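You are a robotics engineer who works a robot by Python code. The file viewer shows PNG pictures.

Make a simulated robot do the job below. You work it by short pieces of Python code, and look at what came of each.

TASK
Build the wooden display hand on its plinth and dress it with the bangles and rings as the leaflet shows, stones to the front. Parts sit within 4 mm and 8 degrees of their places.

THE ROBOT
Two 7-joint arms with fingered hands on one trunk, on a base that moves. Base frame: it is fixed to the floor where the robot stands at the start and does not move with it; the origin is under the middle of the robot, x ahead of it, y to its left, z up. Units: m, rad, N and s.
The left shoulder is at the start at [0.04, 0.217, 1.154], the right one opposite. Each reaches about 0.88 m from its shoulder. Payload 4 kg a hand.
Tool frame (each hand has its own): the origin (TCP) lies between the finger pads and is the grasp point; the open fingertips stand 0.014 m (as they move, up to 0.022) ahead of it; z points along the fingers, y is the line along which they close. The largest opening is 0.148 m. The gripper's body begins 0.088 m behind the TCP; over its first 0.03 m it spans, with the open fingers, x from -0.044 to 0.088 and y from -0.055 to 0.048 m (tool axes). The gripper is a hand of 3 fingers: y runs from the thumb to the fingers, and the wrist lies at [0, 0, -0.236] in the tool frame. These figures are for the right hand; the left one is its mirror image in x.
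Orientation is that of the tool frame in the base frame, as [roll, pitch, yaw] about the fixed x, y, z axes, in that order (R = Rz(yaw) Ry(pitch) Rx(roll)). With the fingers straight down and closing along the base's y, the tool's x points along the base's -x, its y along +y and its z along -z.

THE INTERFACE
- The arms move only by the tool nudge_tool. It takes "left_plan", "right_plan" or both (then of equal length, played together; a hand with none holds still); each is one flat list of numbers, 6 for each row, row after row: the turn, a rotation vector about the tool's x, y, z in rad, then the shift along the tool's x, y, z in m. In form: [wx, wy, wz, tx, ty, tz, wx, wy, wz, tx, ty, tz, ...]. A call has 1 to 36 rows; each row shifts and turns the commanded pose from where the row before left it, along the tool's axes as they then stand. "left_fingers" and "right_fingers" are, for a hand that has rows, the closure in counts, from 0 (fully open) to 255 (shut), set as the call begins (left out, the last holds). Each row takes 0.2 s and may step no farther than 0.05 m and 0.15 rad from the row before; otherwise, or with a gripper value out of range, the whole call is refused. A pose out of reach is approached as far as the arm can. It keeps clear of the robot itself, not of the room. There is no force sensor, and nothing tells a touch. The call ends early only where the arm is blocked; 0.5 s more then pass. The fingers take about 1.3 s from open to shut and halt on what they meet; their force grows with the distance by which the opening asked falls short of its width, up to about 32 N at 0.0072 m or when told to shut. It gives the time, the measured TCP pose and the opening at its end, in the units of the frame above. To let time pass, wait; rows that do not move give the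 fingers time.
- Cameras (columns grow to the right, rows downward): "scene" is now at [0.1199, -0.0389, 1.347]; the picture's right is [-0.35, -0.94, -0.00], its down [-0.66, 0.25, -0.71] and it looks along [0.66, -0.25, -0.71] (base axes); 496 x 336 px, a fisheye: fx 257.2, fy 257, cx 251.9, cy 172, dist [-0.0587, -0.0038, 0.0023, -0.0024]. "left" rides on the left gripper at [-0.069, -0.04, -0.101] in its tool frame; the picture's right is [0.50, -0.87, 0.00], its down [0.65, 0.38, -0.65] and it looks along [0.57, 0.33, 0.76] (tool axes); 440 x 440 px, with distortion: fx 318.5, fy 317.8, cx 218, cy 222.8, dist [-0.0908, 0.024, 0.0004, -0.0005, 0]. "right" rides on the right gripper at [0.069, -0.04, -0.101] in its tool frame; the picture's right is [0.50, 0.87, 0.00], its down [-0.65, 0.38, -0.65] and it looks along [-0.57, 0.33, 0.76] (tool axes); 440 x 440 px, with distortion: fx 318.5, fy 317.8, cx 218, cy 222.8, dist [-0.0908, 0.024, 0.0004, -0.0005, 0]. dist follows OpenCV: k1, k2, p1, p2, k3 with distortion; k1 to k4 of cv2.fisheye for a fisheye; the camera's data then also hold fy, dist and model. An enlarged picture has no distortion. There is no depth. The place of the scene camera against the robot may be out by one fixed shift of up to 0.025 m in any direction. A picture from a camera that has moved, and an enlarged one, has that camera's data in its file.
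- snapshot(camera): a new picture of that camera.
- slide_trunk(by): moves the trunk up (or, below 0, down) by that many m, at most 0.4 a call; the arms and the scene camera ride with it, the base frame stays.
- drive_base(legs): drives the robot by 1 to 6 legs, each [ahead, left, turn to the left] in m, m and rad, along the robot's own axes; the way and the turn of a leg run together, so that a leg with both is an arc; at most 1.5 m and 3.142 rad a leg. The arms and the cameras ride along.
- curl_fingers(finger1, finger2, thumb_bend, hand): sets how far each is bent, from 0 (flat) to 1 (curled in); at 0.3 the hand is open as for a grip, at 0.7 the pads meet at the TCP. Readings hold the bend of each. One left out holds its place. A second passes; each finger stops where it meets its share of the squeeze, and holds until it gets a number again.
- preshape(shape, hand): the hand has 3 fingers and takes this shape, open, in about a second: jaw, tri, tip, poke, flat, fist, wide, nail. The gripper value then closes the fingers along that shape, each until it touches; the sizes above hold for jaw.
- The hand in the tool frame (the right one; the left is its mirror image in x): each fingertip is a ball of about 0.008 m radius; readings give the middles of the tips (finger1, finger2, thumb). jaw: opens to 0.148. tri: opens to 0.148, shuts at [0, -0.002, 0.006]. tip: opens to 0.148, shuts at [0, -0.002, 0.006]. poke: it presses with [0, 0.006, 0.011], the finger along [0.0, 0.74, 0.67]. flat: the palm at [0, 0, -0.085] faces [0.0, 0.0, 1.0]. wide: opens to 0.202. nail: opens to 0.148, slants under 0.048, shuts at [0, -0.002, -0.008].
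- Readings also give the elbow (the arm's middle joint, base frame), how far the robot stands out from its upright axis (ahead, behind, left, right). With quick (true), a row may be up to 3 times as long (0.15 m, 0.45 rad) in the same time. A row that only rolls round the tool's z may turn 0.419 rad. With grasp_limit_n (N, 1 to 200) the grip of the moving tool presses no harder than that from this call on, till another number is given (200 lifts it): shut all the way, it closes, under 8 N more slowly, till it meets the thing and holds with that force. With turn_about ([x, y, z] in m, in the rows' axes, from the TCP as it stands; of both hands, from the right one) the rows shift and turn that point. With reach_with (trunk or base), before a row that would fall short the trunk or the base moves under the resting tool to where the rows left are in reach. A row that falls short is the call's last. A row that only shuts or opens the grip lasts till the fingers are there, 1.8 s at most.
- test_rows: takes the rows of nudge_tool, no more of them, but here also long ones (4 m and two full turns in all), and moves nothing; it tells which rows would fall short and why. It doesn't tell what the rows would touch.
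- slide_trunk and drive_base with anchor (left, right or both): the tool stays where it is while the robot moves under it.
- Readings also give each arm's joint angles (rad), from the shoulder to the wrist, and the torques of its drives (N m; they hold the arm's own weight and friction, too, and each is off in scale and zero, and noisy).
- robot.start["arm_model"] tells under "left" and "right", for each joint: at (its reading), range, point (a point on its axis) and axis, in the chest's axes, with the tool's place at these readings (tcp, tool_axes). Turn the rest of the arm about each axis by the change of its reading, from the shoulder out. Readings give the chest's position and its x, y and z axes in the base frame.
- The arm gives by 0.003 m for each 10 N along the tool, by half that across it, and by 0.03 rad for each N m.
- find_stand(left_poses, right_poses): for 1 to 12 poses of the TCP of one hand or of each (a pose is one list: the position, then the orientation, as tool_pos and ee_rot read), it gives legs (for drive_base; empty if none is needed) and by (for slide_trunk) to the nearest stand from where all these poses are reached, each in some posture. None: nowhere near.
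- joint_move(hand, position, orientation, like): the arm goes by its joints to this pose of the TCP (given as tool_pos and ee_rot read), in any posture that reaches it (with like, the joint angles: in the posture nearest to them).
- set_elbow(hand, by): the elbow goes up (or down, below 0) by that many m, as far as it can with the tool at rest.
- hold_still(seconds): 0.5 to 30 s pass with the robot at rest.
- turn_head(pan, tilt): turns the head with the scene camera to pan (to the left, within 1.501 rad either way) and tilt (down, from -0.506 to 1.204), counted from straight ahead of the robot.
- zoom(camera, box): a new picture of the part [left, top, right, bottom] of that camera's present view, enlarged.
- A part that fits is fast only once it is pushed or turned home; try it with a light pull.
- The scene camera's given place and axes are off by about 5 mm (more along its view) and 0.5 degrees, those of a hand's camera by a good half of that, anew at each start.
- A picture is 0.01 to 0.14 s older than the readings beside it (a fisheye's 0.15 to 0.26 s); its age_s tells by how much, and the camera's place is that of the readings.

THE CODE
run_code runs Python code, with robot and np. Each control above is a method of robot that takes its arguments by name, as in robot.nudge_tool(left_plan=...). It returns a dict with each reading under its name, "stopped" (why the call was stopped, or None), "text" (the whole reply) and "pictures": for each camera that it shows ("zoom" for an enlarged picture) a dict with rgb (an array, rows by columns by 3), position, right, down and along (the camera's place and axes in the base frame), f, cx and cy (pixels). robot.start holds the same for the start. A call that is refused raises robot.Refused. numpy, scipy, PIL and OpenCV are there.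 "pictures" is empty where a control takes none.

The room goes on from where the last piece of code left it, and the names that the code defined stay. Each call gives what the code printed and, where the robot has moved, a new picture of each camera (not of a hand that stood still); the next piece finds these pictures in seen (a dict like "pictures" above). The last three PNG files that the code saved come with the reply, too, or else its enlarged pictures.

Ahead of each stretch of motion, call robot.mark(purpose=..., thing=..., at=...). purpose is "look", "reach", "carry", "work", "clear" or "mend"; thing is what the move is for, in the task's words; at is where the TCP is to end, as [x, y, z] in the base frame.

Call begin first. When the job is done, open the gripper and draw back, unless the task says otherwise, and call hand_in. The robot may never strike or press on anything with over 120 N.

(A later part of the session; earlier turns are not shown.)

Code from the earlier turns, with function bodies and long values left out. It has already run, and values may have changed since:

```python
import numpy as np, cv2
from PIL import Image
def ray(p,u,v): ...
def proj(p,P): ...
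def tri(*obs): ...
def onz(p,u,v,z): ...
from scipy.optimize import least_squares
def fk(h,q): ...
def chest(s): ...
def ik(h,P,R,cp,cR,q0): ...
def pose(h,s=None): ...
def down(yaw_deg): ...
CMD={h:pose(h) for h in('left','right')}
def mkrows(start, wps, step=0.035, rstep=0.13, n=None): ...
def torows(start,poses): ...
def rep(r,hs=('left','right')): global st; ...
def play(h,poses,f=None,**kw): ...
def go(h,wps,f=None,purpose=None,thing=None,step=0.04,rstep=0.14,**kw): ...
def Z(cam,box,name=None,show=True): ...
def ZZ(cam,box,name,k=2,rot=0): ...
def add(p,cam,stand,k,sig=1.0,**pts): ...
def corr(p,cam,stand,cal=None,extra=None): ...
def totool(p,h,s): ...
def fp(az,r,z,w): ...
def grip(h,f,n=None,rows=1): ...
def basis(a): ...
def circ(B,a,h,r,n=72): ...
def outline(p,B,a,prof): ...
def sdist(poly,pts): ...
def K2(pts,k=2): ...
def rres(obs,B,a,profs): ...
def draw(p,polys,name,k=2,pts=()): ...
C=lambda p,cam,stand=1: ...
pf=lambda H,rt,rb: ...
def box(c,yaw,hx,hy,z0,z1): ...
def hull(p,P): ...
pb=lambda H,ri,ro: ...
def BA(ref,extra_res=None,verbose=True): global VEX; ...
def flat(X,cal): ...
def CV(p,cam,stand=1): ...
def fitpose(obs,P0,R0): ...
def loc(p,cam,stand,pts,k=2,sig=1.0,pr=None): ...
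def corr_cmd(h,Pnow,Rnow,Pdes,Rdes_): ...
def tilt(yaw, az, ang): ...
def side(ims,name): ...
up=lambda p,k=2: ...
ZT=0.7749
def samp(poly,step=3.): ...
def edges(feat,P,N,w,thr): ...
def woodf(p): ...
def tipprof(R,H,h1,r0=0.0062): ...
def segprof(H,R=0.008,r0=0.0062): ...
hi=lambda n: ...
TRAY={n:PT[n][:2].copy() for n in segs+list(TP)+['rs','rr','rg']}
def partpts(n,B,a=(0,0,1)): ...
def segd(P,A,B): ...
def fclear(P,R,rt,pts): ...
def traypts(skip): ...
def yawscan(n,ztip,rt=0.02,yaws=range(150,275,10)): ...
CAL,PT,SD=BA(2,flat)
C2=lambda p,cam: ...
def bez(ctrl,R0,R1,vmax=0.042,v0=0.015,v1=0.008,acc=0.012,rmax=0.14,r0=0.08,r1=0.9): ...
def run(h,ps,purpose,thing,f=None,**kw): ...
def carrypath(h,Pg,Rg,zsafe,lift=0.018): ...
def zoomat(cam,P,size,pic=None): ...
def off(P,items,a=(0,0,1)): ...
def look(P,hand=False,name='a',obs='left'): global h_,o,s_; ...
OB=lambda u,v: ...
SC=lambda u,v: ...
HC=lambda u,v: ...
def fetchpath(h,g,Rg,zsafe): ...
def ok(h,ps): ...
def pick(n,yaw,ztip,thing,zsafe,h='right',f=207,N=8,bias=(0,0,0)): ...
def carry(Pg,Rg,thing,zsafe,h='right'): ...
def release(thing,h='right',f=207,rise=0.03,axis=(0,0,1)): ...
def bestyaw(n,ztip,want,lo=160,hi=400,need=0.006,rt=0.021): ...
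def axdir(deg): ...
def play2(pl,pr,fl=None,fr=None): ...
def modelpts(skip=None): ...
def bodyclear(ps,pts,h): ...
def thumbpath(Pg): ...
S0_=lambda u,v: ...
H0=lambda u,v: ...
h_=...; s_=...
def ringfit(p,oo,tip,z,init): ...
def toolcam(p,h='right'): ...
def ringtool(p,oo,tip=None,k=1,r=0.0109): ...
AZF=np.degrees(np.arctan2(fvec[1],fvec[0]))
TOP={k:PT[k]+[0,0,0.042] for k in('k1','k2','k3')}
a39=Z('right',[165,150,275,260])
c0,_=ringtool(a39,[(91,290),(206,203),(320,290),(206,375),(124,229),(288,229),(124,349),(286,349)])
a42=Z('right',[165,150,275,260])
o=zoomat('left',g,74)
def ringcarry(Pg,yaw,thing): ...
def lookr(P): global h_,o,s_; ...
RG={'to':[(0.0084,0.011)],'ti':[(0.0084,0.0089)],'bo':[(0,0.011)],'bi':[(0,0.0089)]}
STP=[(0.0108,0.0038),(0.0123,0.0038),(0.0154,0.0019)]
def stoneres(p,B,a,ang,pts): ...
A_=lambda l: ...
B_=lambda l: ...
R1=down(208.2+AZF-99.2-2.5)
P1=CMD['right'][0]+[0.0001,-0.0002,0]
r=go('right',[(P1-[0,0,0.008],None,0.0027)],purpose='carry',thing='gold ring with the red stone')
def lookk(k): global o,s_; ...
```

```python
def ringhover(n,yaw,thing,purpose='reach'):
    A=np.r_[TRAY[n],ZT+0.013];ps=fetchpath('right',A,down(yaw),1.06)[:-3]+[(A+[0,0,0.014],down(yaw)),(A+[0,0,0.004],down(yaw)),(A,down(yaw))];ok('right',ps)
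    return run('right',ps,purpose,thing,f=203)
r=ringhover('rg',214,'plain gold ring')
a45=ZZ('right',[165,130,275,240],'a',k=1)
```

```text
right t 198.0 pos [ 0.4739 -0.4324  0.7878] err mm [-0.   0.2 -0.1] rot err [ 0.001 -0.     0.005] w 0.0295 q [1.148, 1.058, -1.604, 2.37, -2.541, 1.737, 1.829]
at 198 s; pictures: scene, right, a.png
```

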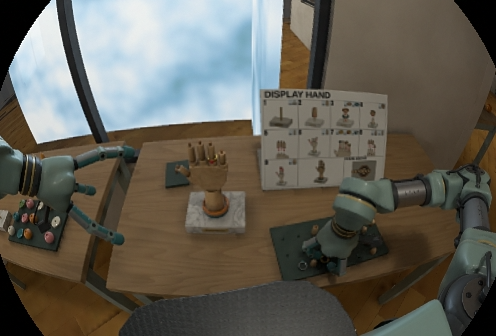

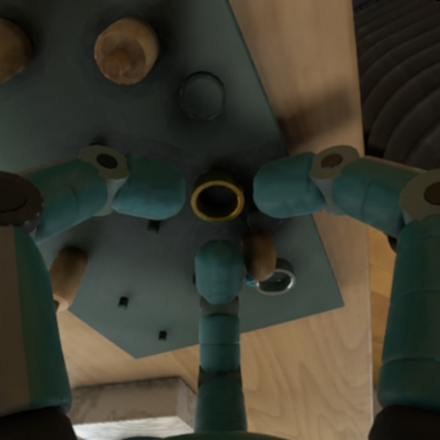

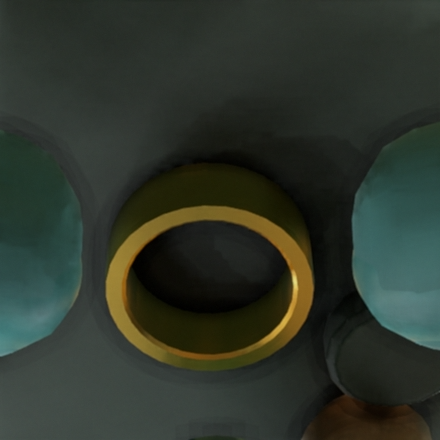

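```python
cn,_=ringtool(a42,[(98,287),(212,183),(326,287),(140,207),(285,207),(125,325),(165,350),(295,332)]);GCn=np.r_[cn[:2],0]
c,_=ringtool(a45,[(105,287),(210,205),(314,287),(210,371),(134,230),(285,230),(134,345),(285,345)])
def ringgrab(c,thing,z=0.7727,R=None):
    dv=CMD['right'][1]@np.r_[(c-GCn)[:2],0];print(dv);g=np.r_[(CMD['right'][0]+dv)[:2],z]
    go('right',[(g+[0,0,0.004],R,0.006),(g,None,0.002)],purpose='reach',thing=thing)
    global b0,b1_
    b0=Z('right',[165,150,275,260]);grip('right',255,5)
    r=go('right',[(g+[0,0,0.009],None,0.0045)],purpose='carry',thing=thing);print(r['right_fingertips'])
    b1_=Z('right',[165,150,275,260]);side([b0['rgb'],b1_['rgb']],'a')
ringgrab(c,'plain gold ring')
```

```text
ring top centre in tool [ 1.4444  0.8946 -8.4058] 1.66 stone angle in tool None
ring top centre in tool [-0.2242  1.5348  4.1433] 0.24 stone angle in tool None
[0.001  0.0015 0.    ]
right t 199.1 pos [ 0.4737 -0.432   0.7736] err mm [-1.3 -0.8  0.9] rot err [ 0.001 -0.     0.005] w 0.0295 q [1.117, 1.044, -1.613, 2.344, -2.567, 1.712, 1.836]
right t 200.0 pos [ 0.4736 -0.432   0.7737] err mm [-1.4 -0.8  1. ] rot err [-0.    -0.     0.007] w 0.0188 q [1.115, 1.045, -1.611, 2.344, -2.567, 1.71, 1.836]
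tips [[0.0149, 0.0095, -0.0074], [-0.0153, 0.0096, -0.0081], [0.0004, -0.0171, -0.0079]]
right t 201.0 pos [ 0.4743 -0.4324  0.7826] err mm [-0.7 -1.2  0.9] rot err [-0.001 -0.003  0.005] w 0.0176 q [1.133, 1.049, -1.604, 2.36, -2.553, 1.731, 1.833]
[[0.0148, 0.0085, -0.0077], [-0.0146, 0.0078, -0.008], [0.0004, -0.0171, -0.0079]]
at 201 s; pictures: scene, right, a.png
```

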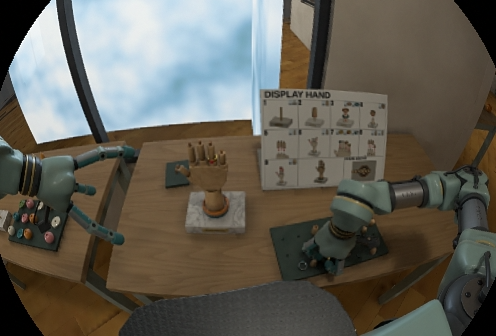

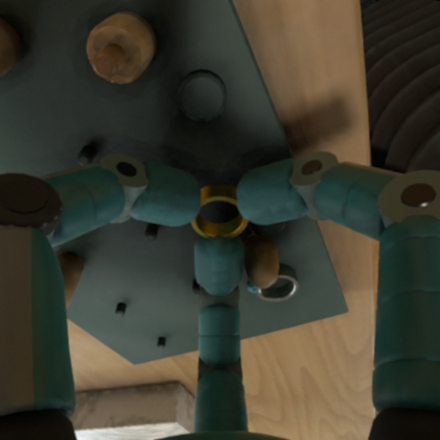

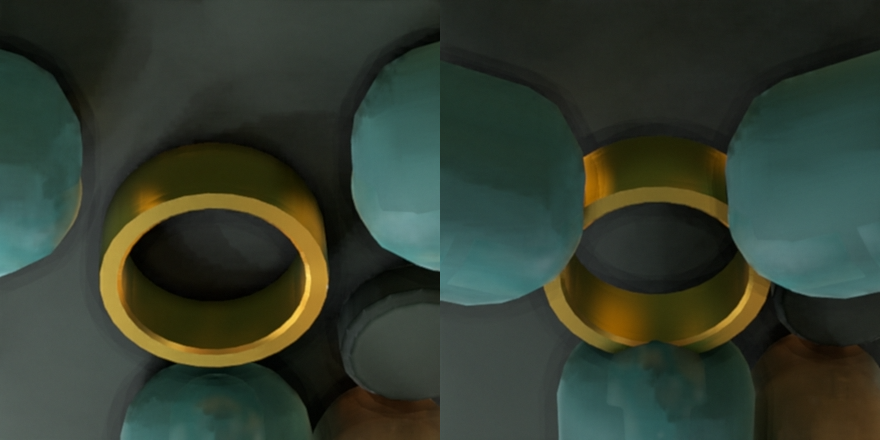

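```python
del TRAY['rg']
r=ringcarry(TOP['k4']+[0.0,-0.0003,-0.002],171,'plain gold ring')
lookr(TOP['k4']-[0,0,0.004])
```

```text
[[ 0.595  -0.2945  1.0327]
 [ 0.6153 -0.2718  1.0435]
 [ 0.6367 -0.248   1.0474]
 [ 0.6553 -0.2278  1.0407]
 [ 0.6647 -0.2178  1.0255]
 [ 0.6669 -0.2155  1.0126]
 [ 0.6671 -0.2154  1.007 ]]
right t 205.8 pos [ 0.6669 -0.2162  1.0061] err mm [-0.2 -0.8 -0.9] rot err [-0.001  0.005  0.003] w 0.0176 q [1.646, 0.305, -1.405, 1.517, -2.283, 2.196, 2.22]
at 206 s; pictures: scene, right, a.png
```

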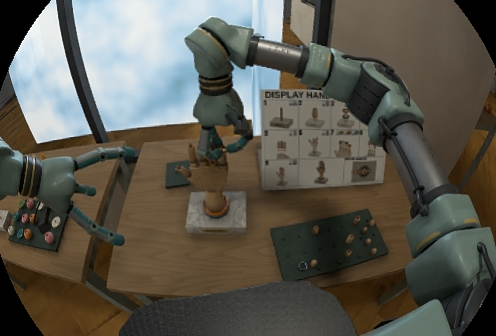

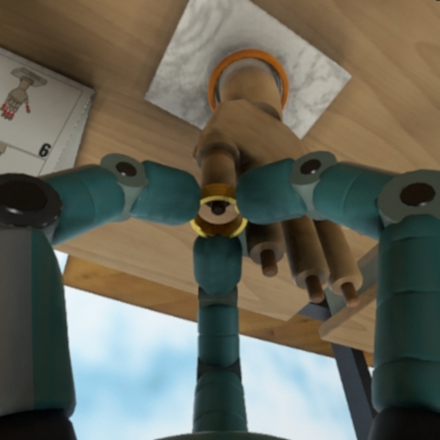

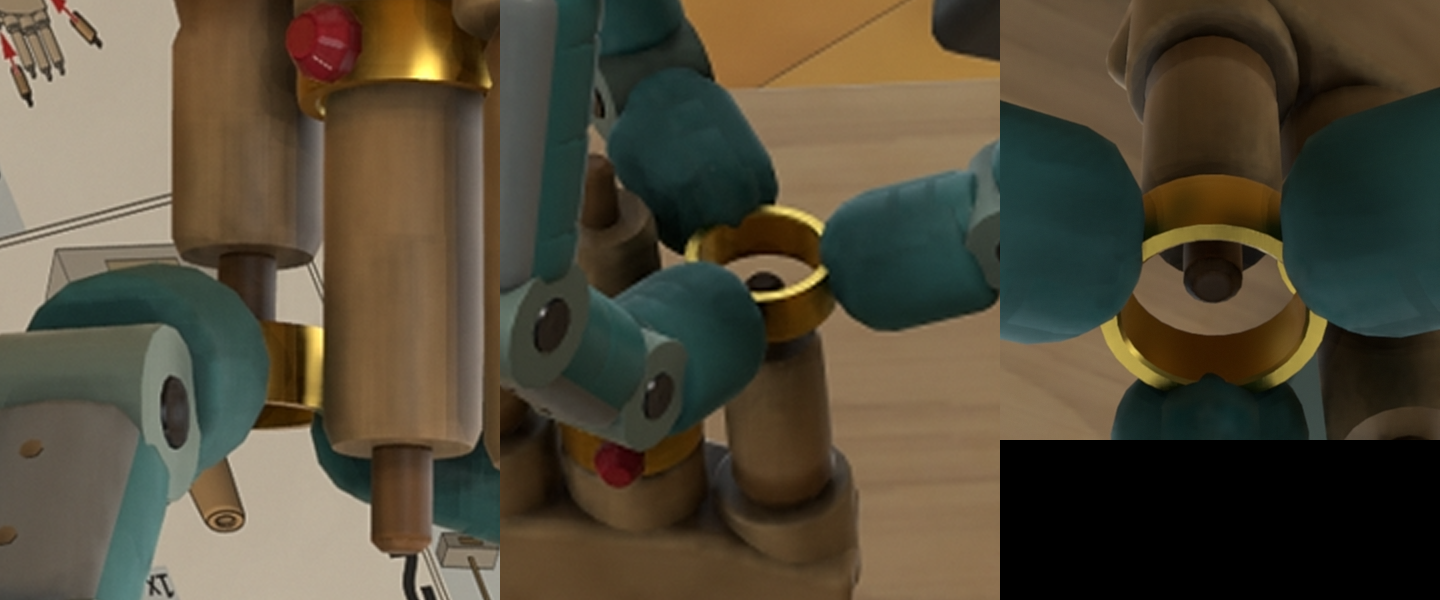

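```python
q=toolcam(h_);ref=onz(q,212,317,-0.0083);now=onz(q,213,276,-0.0024);print(ref*1e3,now*1e3)
dv=CMD['right'][1]@np.r_[(now-ref)[:2],0];print(dv)
P1=CMD['right'][0]+dv*0.8+[0.0002,0.0004,0]
r=go('right',[(P1-[0,0,0.006],None,0.003)],purpose='carry',thing='plain gold ring')
lookr(TOP['k4']-[0,0,0.008])
```

```text
[ 1.3565  0.8608 -8.3   ] [ 1.7061  0.8046 -2.4   ]
[-0.0004 -0.     -0.    ]
right t 206.7 pos [ 0.667  -0.2175  1.001 ] err mm [ 0.  -2.5  0. ] rot err [-0.001  0.005  0.003] w 0.0175 q [1.635, 0.307, -1.407, 1.522, -2.288, 2.189, 2.225]
at 207 s; pictures: scene, right, a.png
```

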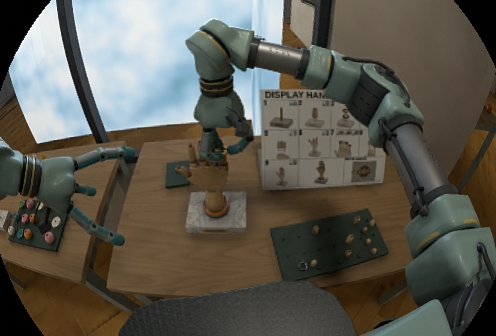

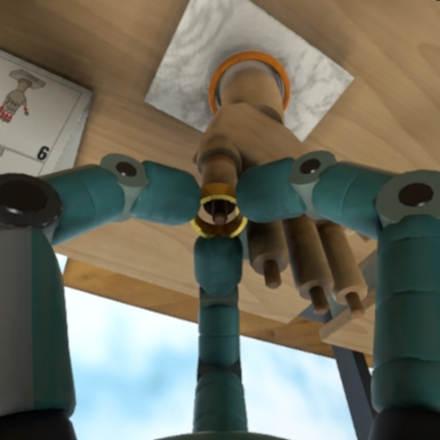

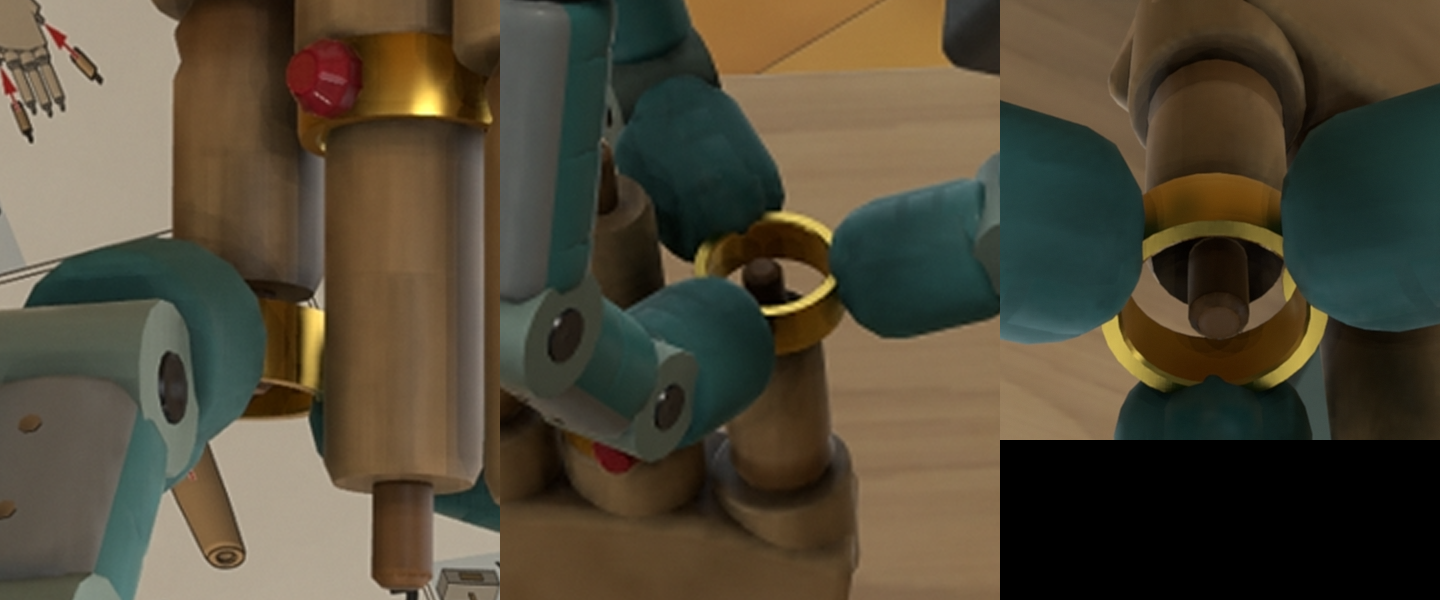

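```python
P1=CMD['right'][0]+[0.0,0.0006,0]
r=go('right',[(P1-[0,0,0.0085],None,0.0022)],purpose='carry',thing='plain gold ring');print(r['right_fingertips'])
lookr(TOP['k4']-[0,0,0.014])
```

```text
right t 207.9 pos [ 0.667  -0.2157  0.9935] err mm [ 0.  -1.3  1. ] rot err [-0.001  0.005  0.003] w 0.0177 q [1.618, 0.309, -1.408, 1.527, -2.295, 2.176, 2.236]
[[0.0134, 0.0078, -0.0082], [-0.0155, 0.007, -0.0087], [0.0004, -0.0171, -0.0079]]
at 208 s; pictures: scene, right, a.png
```

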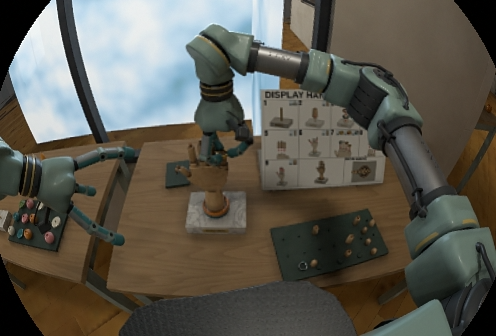

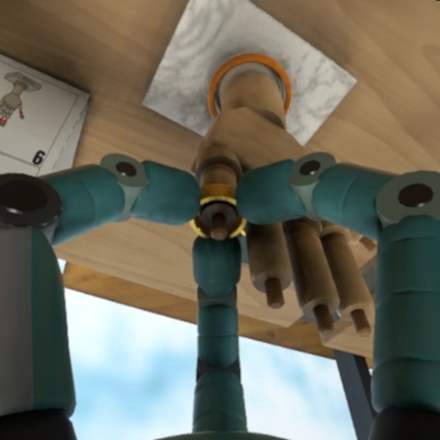

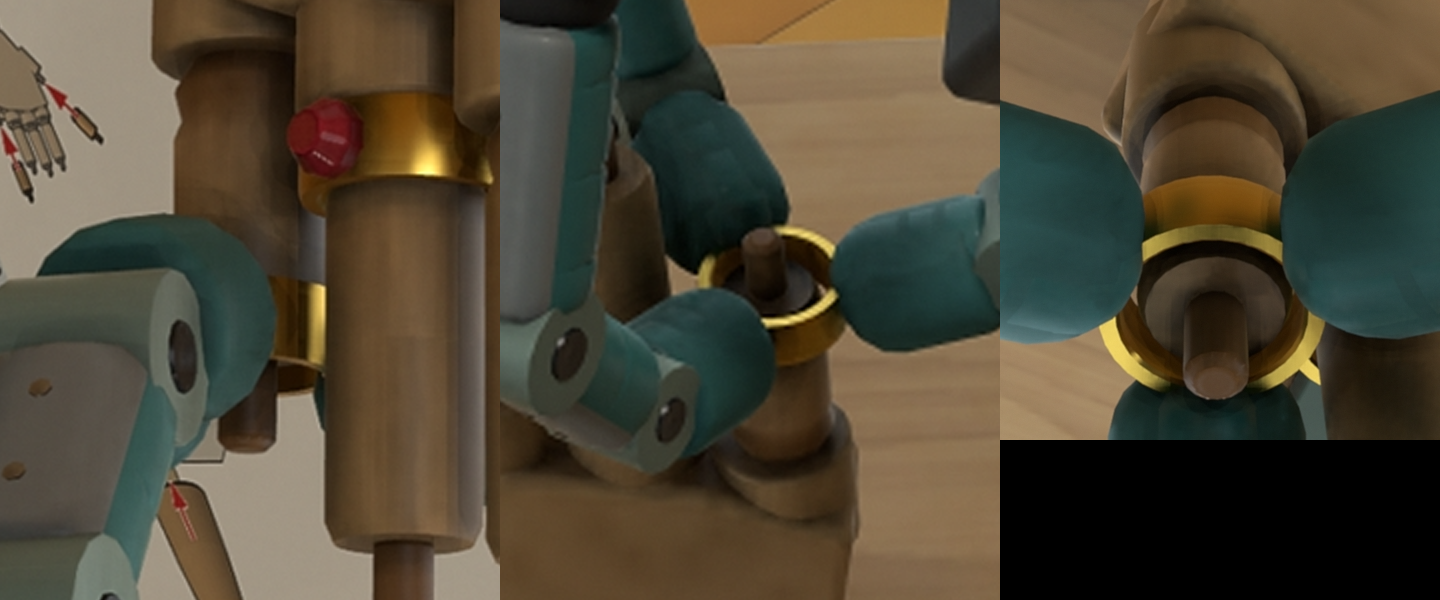

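```python
release('plain gold ring',f=208,rise=0.06)
lookk('k4');Image.open('a.png').resize((800,400)).save('b.png')
r=ringhover('rs',213,'silver ring with the teal stone',purpose='mend')
a46=ZZ('right',[165,130,275,240],'a',k=1)
```

```text
right t 209.0 pos [ 0.667  -0.2156  0.9935] err mm [ 0.  -1.2  1. ] rot err [-0.001  0.005  0.003] w 0.0264 q [1.618, 0.309, -1.408, 1.527, -2.295, 2.176, 2.236]
tips [[0.0181, 0.01, -0.008], [-0.0181, 0.0094, -0.0076], [0.0004, -0.0215, -0.0082]]
right t 210.4 pos [ 0.6683 -0.2153  1.0532] err mm [ 1.3 -0.9  0.7] rot err [-0.     0.003  0.005] w 0.0269 q [1.742, 0.291, -1.41, 1.463, -2.234, 2.25, 2.162]
right t 214.0 pos [ 0.468  -0.3749  0.788 ] err mm [-1.2 -2.8  0.1] rot err [-0.001  0.001 -0.004] w 0.0294 q [1.152, 0.867, -1.618, 2.384, -2.606, 1.841, 2.002]
at 214 s; pictures: scene, right, b.png, a.png
```

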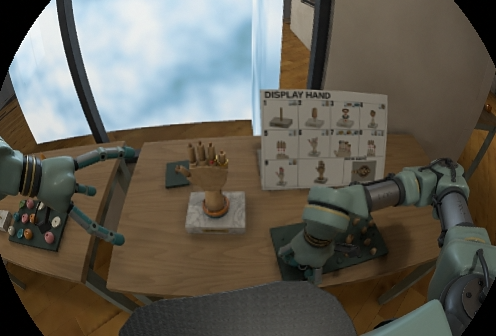

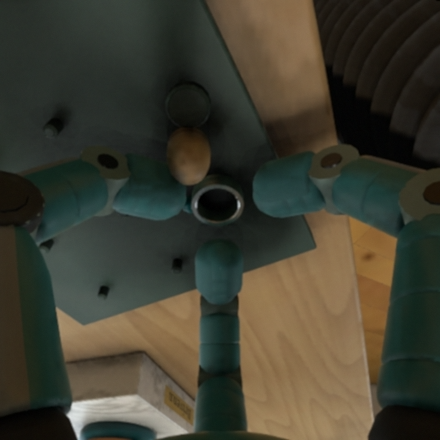

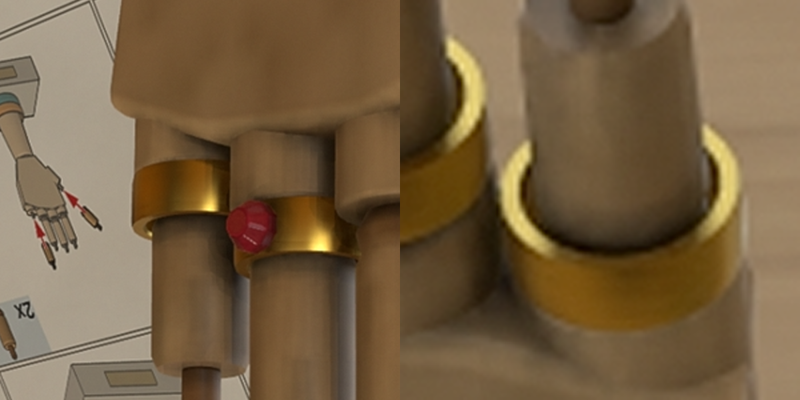

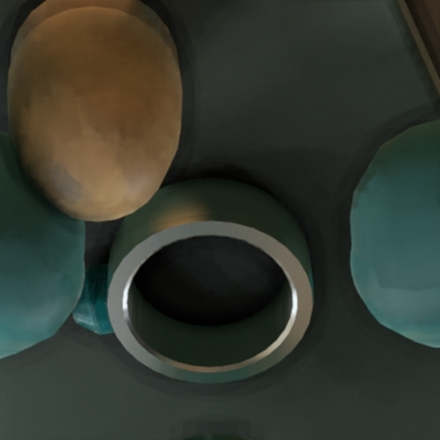

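```python
c,a=ringtool(a46,[(107,302),(210,220),(314,302),(210,382),(136,245),(285,245),(136,358),(285,358)],(74,308));print('stone azimuth',(213-a)%360)
ringgrab(c,'silver ring with the teal stone')
```

```text
ring top centre in tool [-1.8949  2.6153  4.4087] 0.39 stone angle in tool -133.20673420311076
stone azimuth 346.2067342031107
[0.0019 0.0033 0.    ]
right t 215.7 pos [ 0.4711 -0.3706  0.7727] err mm [ 0.1 -1.7  0. ] rot err [-0.001  0.003  0.003] w 0.03 q [1.126, 0.85, -1.628, 2.349, -2.628, 1.817, 1.995]
right t 216.6 pos [ 0.4703 -0.3701  0.7731] err mm [-0.7 -1.2  0.4] rot err [-0.     0.001  0.003] w 0.0175 q [1.126, 0.848, -1.628, 2.351, -2.628, 1.819, 1.995]
tips [[0.0155, 0.0085, -0.0081], [-0.0157, 0.0086, -0.0074], [-0.0007, -0.0161, -0.008]]
right t 217.7 pos [ 0.4711 -0.3712  0.7815] err mm [ 0.1 -2.3 -0.2] rot err [-0.001  0.003  0.003] w 0.0178 q [1.14, 0.852, -1.621, 2.365, -2.616, 1.834, 1.995]
[[0.0142, 0.0083, -0.0093], [-0.0135, 0.0074, -0.0095], [-0.0007, -0.0161, -0.008]]
at 218 s; pictures: scene, right, a.png
```

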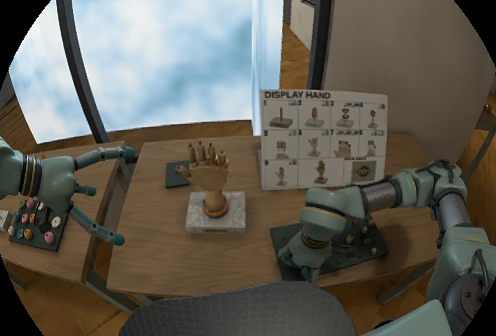

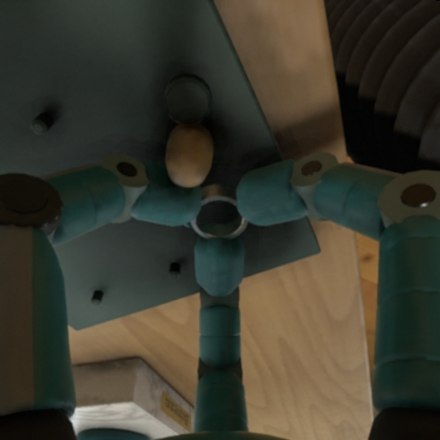

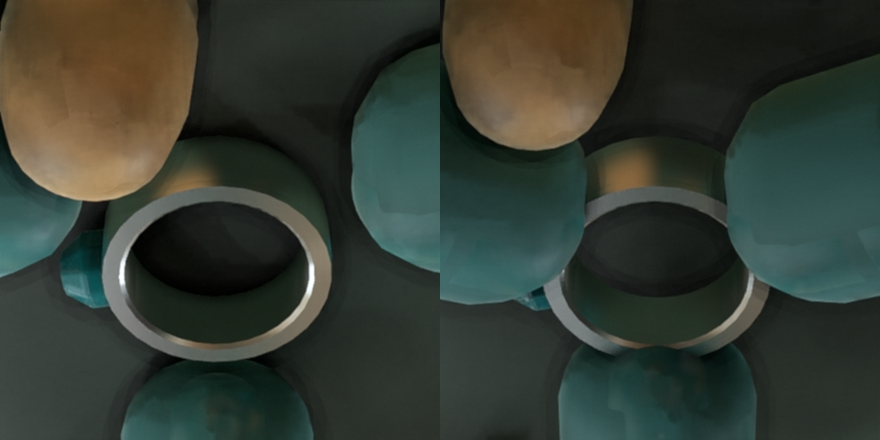

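```python
g=np.array([0.4745,-0.3445,0.7735])
r=go('right',[([0.473,-0.356,0.783],down(222),0.013),(g+[0,0,0.007],down(241),0.012),(g,None,0.0035)],purpose='mend',thing='silver ring with the teal stone')
r=grip('right',200)
r=go('right',[(g+[0,0,0.003],down(236),0.004),(g+[0,0,0.004],down(206.2))],purpose='mend',thing='silver ring with the teal stone')
a47=ZZ('right',[165,150,275,260],'a',k=1)
```

```text
right t 219.4 pos [ 0.477  -0.3458  0.7737] err mm [ 2.5 -1.3  0.2] rot err [ 0.    -0.002 -0.002] w 0.0177 q [1.208, 0.763, -1.726, 2.33, -2.597, 1.768, 1.623]
right t 221.1 pos [ 0.4752 -0.3461  0.774 ] err mm [ 0.7 -1.6  0.5] rot err [ 0.002 -0.003 -0.002] w 0.0323 q [1.206, 0.763, -1.726, 2.328, -2.599, 1.766, 1.625]
tips [[0.0188, 0.011, -0.0095], [-0.0194, 0.0113, -0.0098], [0.0006, -0.0211, -0.0087]]
right t 222.7 pos [ 0.4744 -0.3465  0.7776] err mm [-0.1 -2.   0.1] rot err [-0.     0.002  0.   ] w 0.0312 q [1.112, 0.771, -1.592, 2.332, -2.649, 1.887, 2.126]
at 223 s; pictures: scene, right, a.png
```

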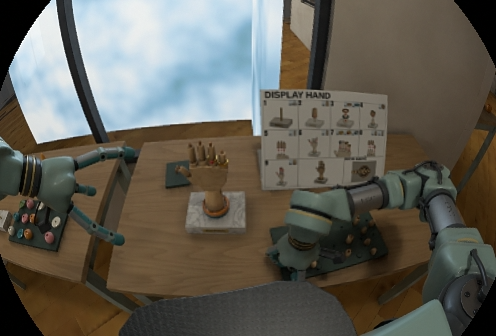

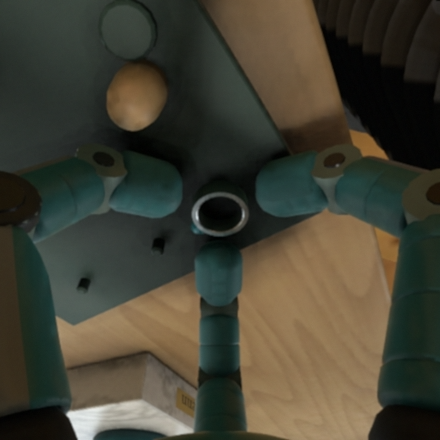

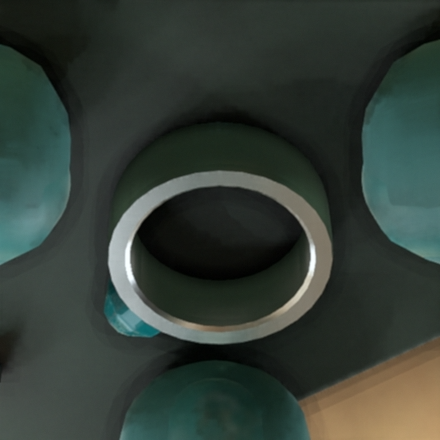

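```python
def stonetool(p,c,pts,a0):
    q=toolcam(p);f=lambda x:sdist(outline(q,c+[0,0,0.0042],[np.cos(x[0]),np.sin(x[0]),0],STP),np.array(pts,float))
    s=least_squares(f,[np.radians(a0)]);print('stone in tool',np.degrees(s.x[0]),np.round(s.fun,1));return np.degrees(s.x[0])
c,_=ringtool(a47,[(108,257),(220,171),(332,257),(220,343),(140,197),(300,197),(140,317),(300,317)])
a=stonetool(a47,c,[(104,305),(107,322),(125,336),(150,337),(107,285)],192)
print('check on the red ring:');stonetool(a39,c0,[(317,340),(315,350),(298,366),(275,369),(315,322)],109)
dv=CMD['right'][1]@np.r_[(c-GCn)[:2],0];print(dv);g=np.r_[(CMD['right'][0]+dv)[:2],0.7727]
go('right',[(g,None,0.0025)],purpose='reach',thing='silver ring with the teal stone')
b0=Z('right',[165,150,275,260]);grip('right',255,5)
r=go('right',[(g+[0,0,0.009],None,0.0045)],purpose='carry',thing='silver ring with the teal stone');print(r['right_fingertips'])
b1_=Z('right',[165,150,275,260]);side([b0['rgb'],b1_['rgb']],'a')
```

```text
ring top centre in tool [ 1.4668  1.7117 -5.689 ] 0.33 stone angle in tool None
stone in tool 194.14687924087946 [1.1 2.  3.3 4.6 2.5]
check on the red ring:
stone in tool 109.33697044258753 [ 0.5 -0.6 -0.4  2.8  1.2]
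[-0.0004  0.0007  0.    ]
right t 223.4 pos [ 0.4755 -0.3455  0.7737] err mm [ 1.4 -1.7  1. ] rot err [0.    0.001 0.002] w 0.0315 q [1.105, 0.768, -1.595, 2.327, -2.656, 1.881, 2.126]
right t 224.3 pos [ 0.4758 -0.3451  0.7737] err mm [ 1.7 -1.3  1. ] rot err [ 0.001 -0.001  0.002] w 0.0191 q [1.105, 0.768, -1.595, 2.325, -2.658, 1.881, 2.126]
tips [[0.014, 0.0096, -0.0077], [-0.0146, 0.009, -0.0078], [-0.0002, -0.017, -0.0083]]
right t 225.2 pos [ 0.4736 -0.3449  0.7802] err mm [-0.5 -1.1 -1.5] rot err [0.    0.001 0.002] w 0.0197 q [1.119, 0.768, -1.587, 2.34, -2.646, 1.897, 2.128]
[[0.0139, 0.0079, -0.0094], [-0.0136, 0.0076, -0.0088], [-0.0002, -0.0172, -0.0087]]
at 225 s; pictures: scene, right, a.png
```

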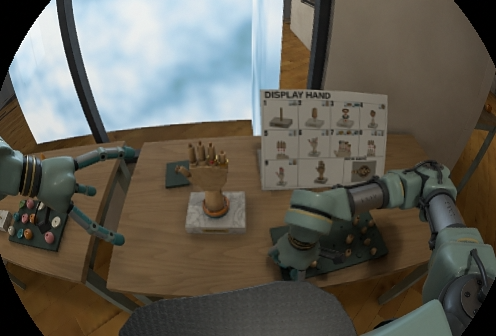

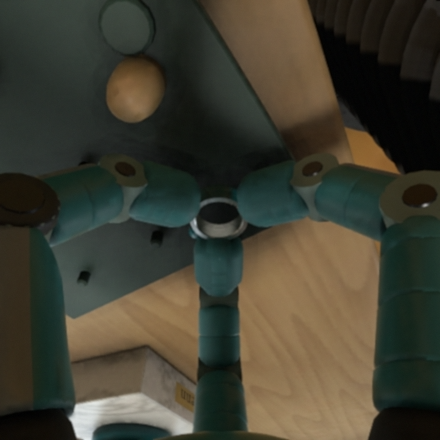

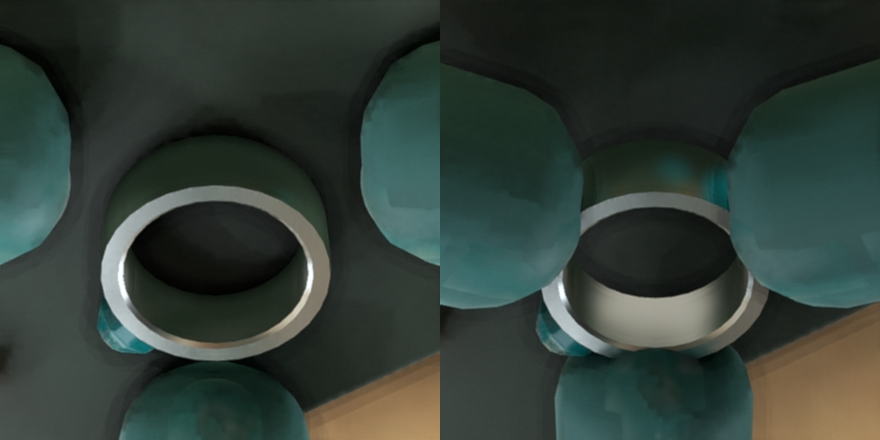

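```python
del TRAY['rs']
r=ringcarry(TOP['k1']+[0.0,0.0,0.001],AZF+194.5,'silver ring with the teal stone')
lookr(TOP['k1'])
```

```text
[[ 0.6269 -0.1977  1.0621]
 [ 0.6399 -0.1855  1.0665]
 [ 0.6533 -0.1731  1.0675]
 [ 0.6661 -0.161   1.0628]
 [ 0.6751 -0.1524  1.0498]
 [ 0.6775 -0.1501  1.0366]
 [ 0.6777 -0.1499  1.0307]]
right t 231.9 pos [ 0.6782 -0.1487  1.0306] err mm [ 0.5  1.2 -0.1] rot err [-0.002  0.001 -0.001] w 0.0184 q [1.89, 0.113, -1.744, 1.29, -1.82, 1.859, -1.063]
at 232 s; pictures: scene, right, a.png
```

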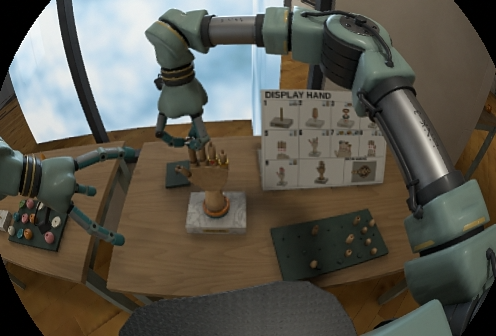

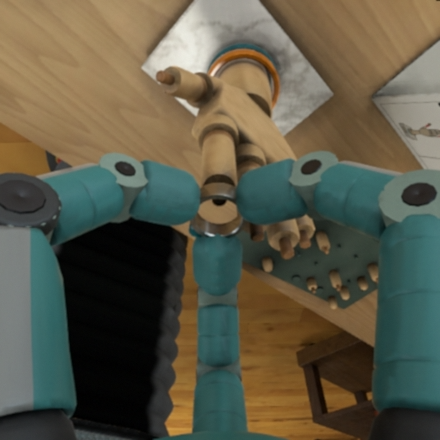

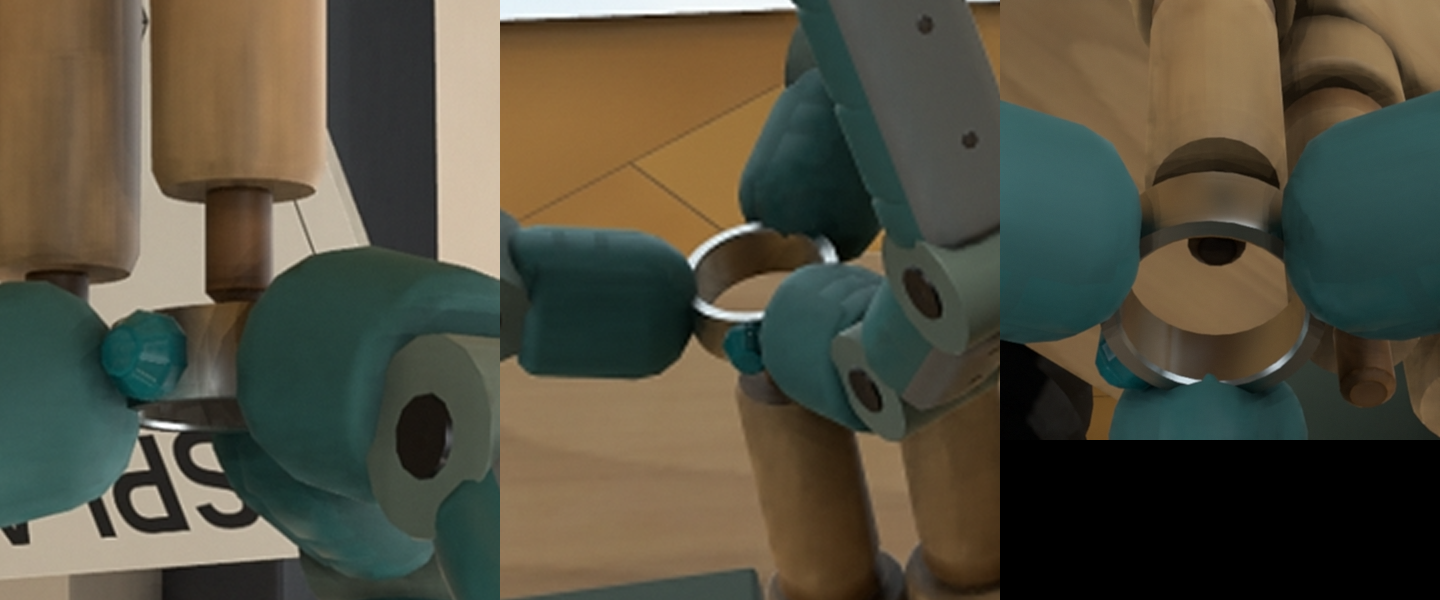

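```python
now=onz(toolcam(h_),217,242,0.0012);dv=CMD['right'][1]@np.r_[(now-ref)[:2],0];print(dv)
d=off(TOP['k1'],[(s_,'scene',SC(801,440),SC(763,273),1),(h_,'right',HC(1217,250),HC(1212,280),1)])
P1=CMD['right'][0]+dv*0.7+[0.0002,0.0002,0]
r=go('right',[(P1-[0,0,0.0095],None,0.0033)],purpose='carry',thing='silver ring with the teal stone')
lookr(TOP['k1']-[0,0,0.008])
```

```text
[ 0.0018  0.0006 -0.    ]
offset mm [-1.04 -0.1   0.  ] res [-0.  0.  0.]
right t 232.8 pos [ 0.6789 -0.1518  1.0219] err mm [-0.3 -2.5  0.7] rot err [-0.002  0.005 -0.   ] w 0.0184 q [1.874, 0.113, -1.747, 1.29, -1.826, 1.845, -1.054]
at 233 s; pictures: scene, right, a.png
```

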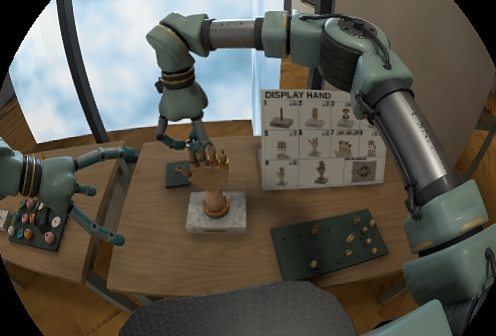

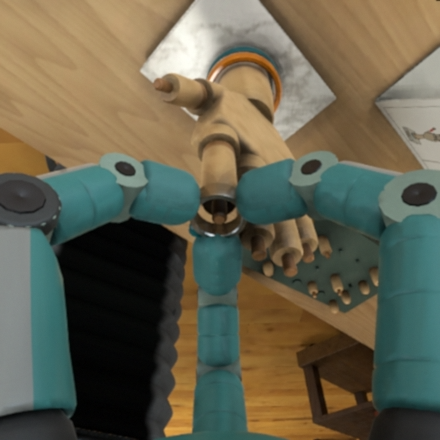

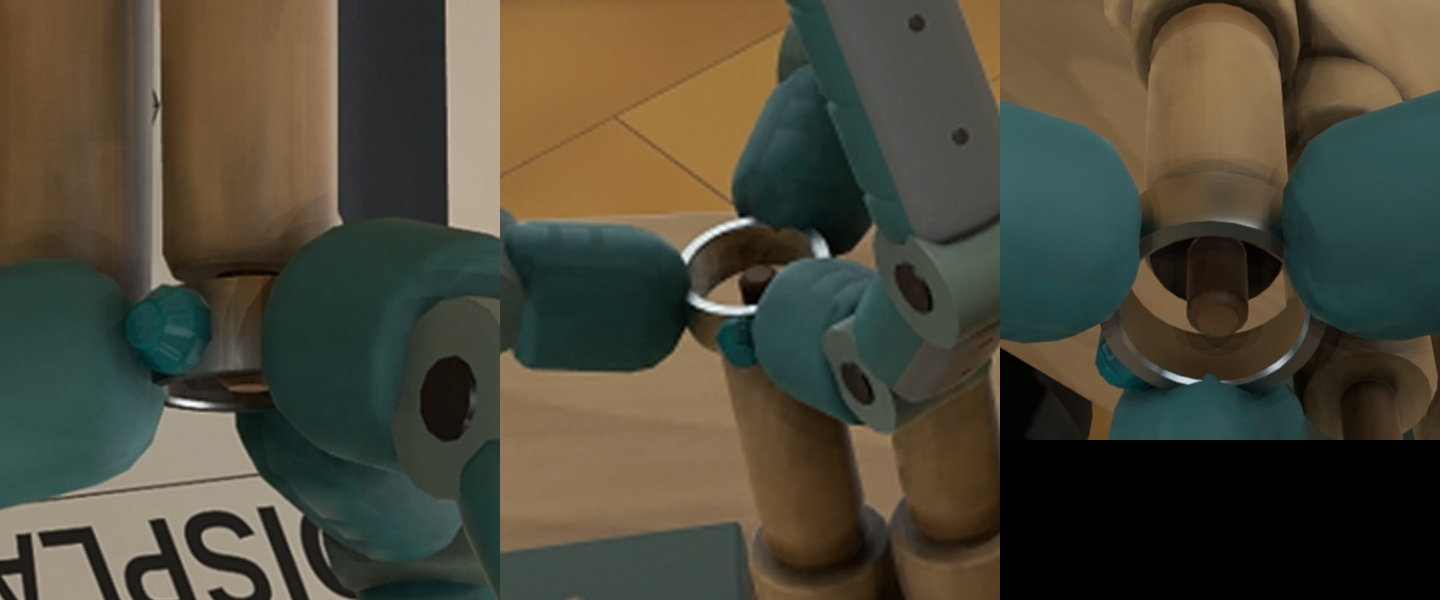

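```python
po,ps_=C2(o,'left'),C2(s_,'scene')
def stoneaz(p,ringpts,kind,stpts,B0):
    f=lambda x:np.r_[np.concatenate([sdist(outline(p,x[:3],[0,0,1],RG[k]),pp) for k,pp in zip(kind,ringpts)]),stoneres(p,x[:3],[0,0,1],x[3],stpts),(x[:3]-B0)/0.004]
    s=least_squares(f,np.r_[B0,3.0],x_scale=[1e-3]*3+[.02]);print('stone az',np.degrees(s.x[3]).round(1),s.x[:3]-B0,np.round(s.fun[:-3],1));return s.x
RG['seg']=[(-0.03,0.0078),(-0.003,0.0078)]
arr=lambda F,l:np.array([F(*q) for q in l])
B0=TOP['k1']-[0,0,0.008]
stoneaz(po,[arr(OB,[(162,200),(338,200)]),arr(OB,[(245,412)])],['seg','to'],arr(OB,[(125,326),(135,300),(170,285),(205,300),(212,330),(195,362),(168,374),(140,360)]),B0)
stoneaz(ps_,[arr(SC,[(682,267),(750,218),(831,250),(750,316),(700,302)])],['to'],arr(SC,[(717,340),(722,326),(724,356),(745,367)]),B0)
```

```text
stone az 166.4 [-0.0011  0.0007  0.0002] [-0.3 -0.2  0.8 -0.1  1.2 -0.8  0.4  0.6 -0.7  0.3 -0.5]
stone az 167.6 [ 0.0039 -0.0001 -0.0017] [-1.   0.1 -1.7  0.7 -1.2  0.1 -0.5  0.2 -0.5]
at 233 s; pictures: none, as the robot has not moved
```

```python
P1=CMD['right'][0]+[0.0002,-0.0001,0]
r=go('right',[(P1-[0,0,0.002],down(AZF+196.7),0.002),(P1-[0,0,0.0068],None,0.0024)],purpose='carry',thing='silver ring with the teal stone');print(r['right_fingertips'])
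lookr(TOP['k1']-[0,0,0.014])
```

```text
right t 234.0 pos [ 0.6788 -0.1511  1.0148] err mm [-0.6 -1.7  0.4] rot err [-0.005  0.006 -0.005] w 0.0179 q [1.864, 0.113, -1.754, 1.295, -1.827, 1.833, -1.08]
[[0.0148, 0.0079, -0.0075], [-0.0145, 0.0068, -0.0085], [0.0003, -0.0175, -0.0088]]
at 234 s; pictures: scene, right, a.png
```

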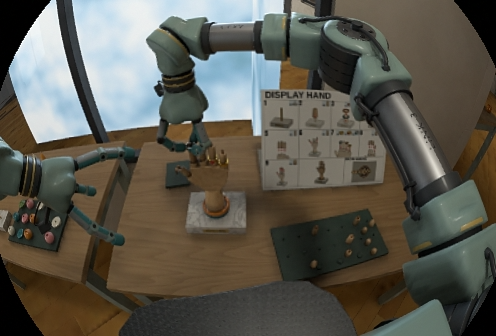

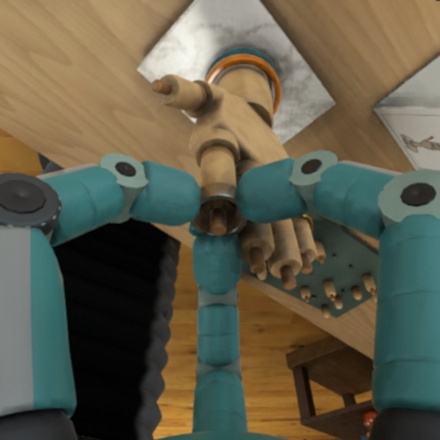

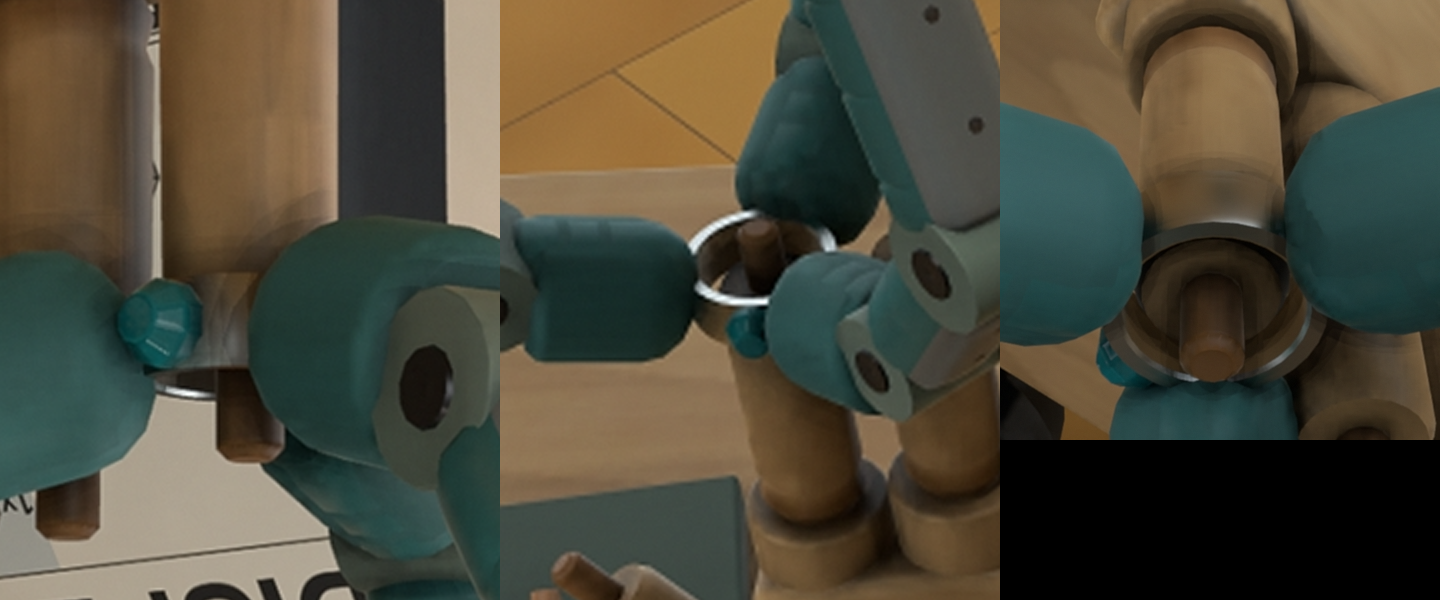

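```python
release('silver ring with the teal stone',f=208,rise=0.04)
lookk('k1')
```

```text
right t 235.1 pos [ 0.6789 -0.1511  1.0146] err mm [-0.5 -1.7  0.2] rot err [-0.005  0.006 -0.007] w 0.0263 q [1.864, 0.115, -1.754, 1.297, -1.827, 1.833, -1.08]
tips [[0.0187, 0.0109, -0.0079], [-0.0179, 0.0102, -0.0084], [-0.0001, -0.0211, -0.0082]]
right t 236.3 pos [ 0.679  -0.1502  1.0538] err mm [-0.4 -0.8 -0.6] rot err [-0.005  0.006 -0.005] w 0.027 q [1.937, 0.101, -1.752, 1.244, -1.791, 1.899, -1.15]
at 236 s; pictures: scene, right, a.png
```

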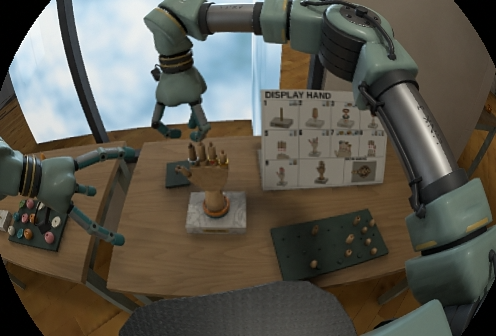

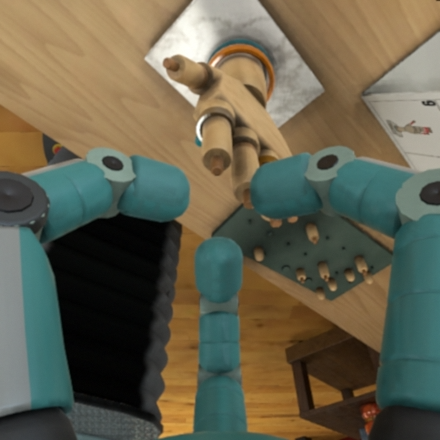

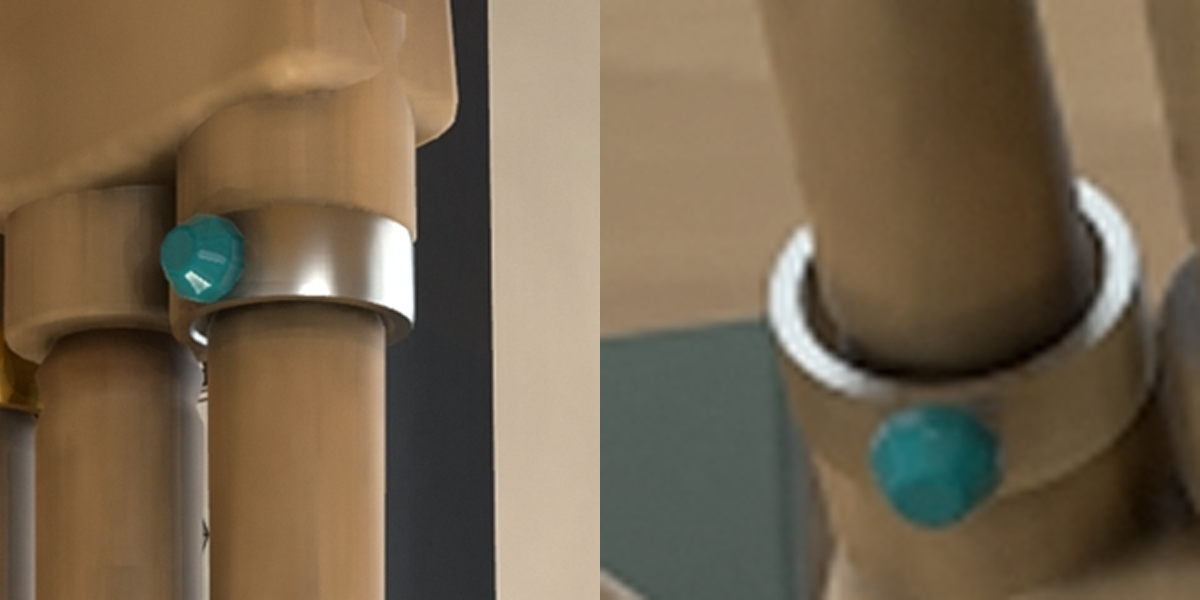

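```python
O2=lambda u,v:K2((u+140,v+140));S5=lambda u,v:np.array([(u-600+.5)/5-.5+188,(v+.5)/5-.5+188]);B0=PT['k1']-[0,0,0.01]
stoneaz(C2(o,'left'),[arr(O2,[(169,322),(414,322),(290,296),(400,341)])],['to'],arr(O2,[(161,255),(172,230),(205,213),(238,225),(246,260),(228,292),(200,303),(172,285)]),B0)
stoneaz(C2(s_,'scene'),[arr(S5,[(768,300),(1140,270),(930,403),(800,365),(1090,350),(1090,182)])],['to'],arr(S5,[(869,462),(935,404),(1000,460),(940,527),(888,505),(980,508)]),B0)
P0=CMD['right'][0]
go('right',[(P0+[-0.015,-0.02,0.02],down(AZF+185),0.04)],purpose='reach',thing='medium finger segment')
r=robot.preshape(shape='jaw',hand='right');st=r
y=bestyaw('M2',0.023,225)
r=pick('M2',y,0.023,'medium finger segment',1.07)
assert 0.009<r['right_width']<0.015
r=carry(TOP['k1']+[0.0,-0.0003,0.003+0.029],down(222),'medium finger segment',1.07)
look(TOP['k1']+[0,0,0.008],hand=True)
```

```text
stone az 169.1 [-0.0022  0.0009 -0.0001] [ 1.   1.2 -0.2 -1.   0.3 -0.3 -0.2  0.3  0.7  0.1  1.1  0.6]
stone az 169.7 [-0.0005 -0.0002 -0.0005] [ 0.1  0.2 -0.1  0.2  0.2 -0.3 -0.3  0.6 -0.2 -0.2  0.2  0.3]
right t 237.3 pos [ 0.6651 -0.1707  1.0745] err mm [ 0.7 -1.3  0.1] rot err [-0.003 -0.003  0.   ] w 0.027 q [1.977, 0.168, -1.728, 1.351, -1.792, 1.923, -0.92]
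M2 yaw 226 clear 58.7
right t 244.2 pos [ 0.5585 -0.4313  0.8035] err mm [ 0.1 -2.1  0.1] rot err [-0.005 -0.003 -0.002] w 0.0273 q [1.309, 0.96, -1.642, 2.1, -2.367, 1.684, 1.477]
right t 245.4 pos [ 0.5587 -0.4309  0.8033] err mm [ 0.3 -1.7 -0.1] rot err [-0.005 -0.003 -0.002] w 0.0112 q [1.309, 0.958, -1.642, 2.1, -2.367, 1.684, 1.478]
tips [[0.012, 0.0056, 0.0063], [-0.0125, 0.0072, 0.0042], [0.0001, -0.0126, 0.0058]]
right t 249.8 pos [ 0.6776 -0.1524  1.0619] err mm [-0.1 -2.2  0.2] rot err [ 0.001 -0.002  0.004] w 0.0112 q [1.848, 0.117, -1.555, 1.255, -2.04, 2.094, 1.325]
at 250 s; pictures: scene, right, a.png
```

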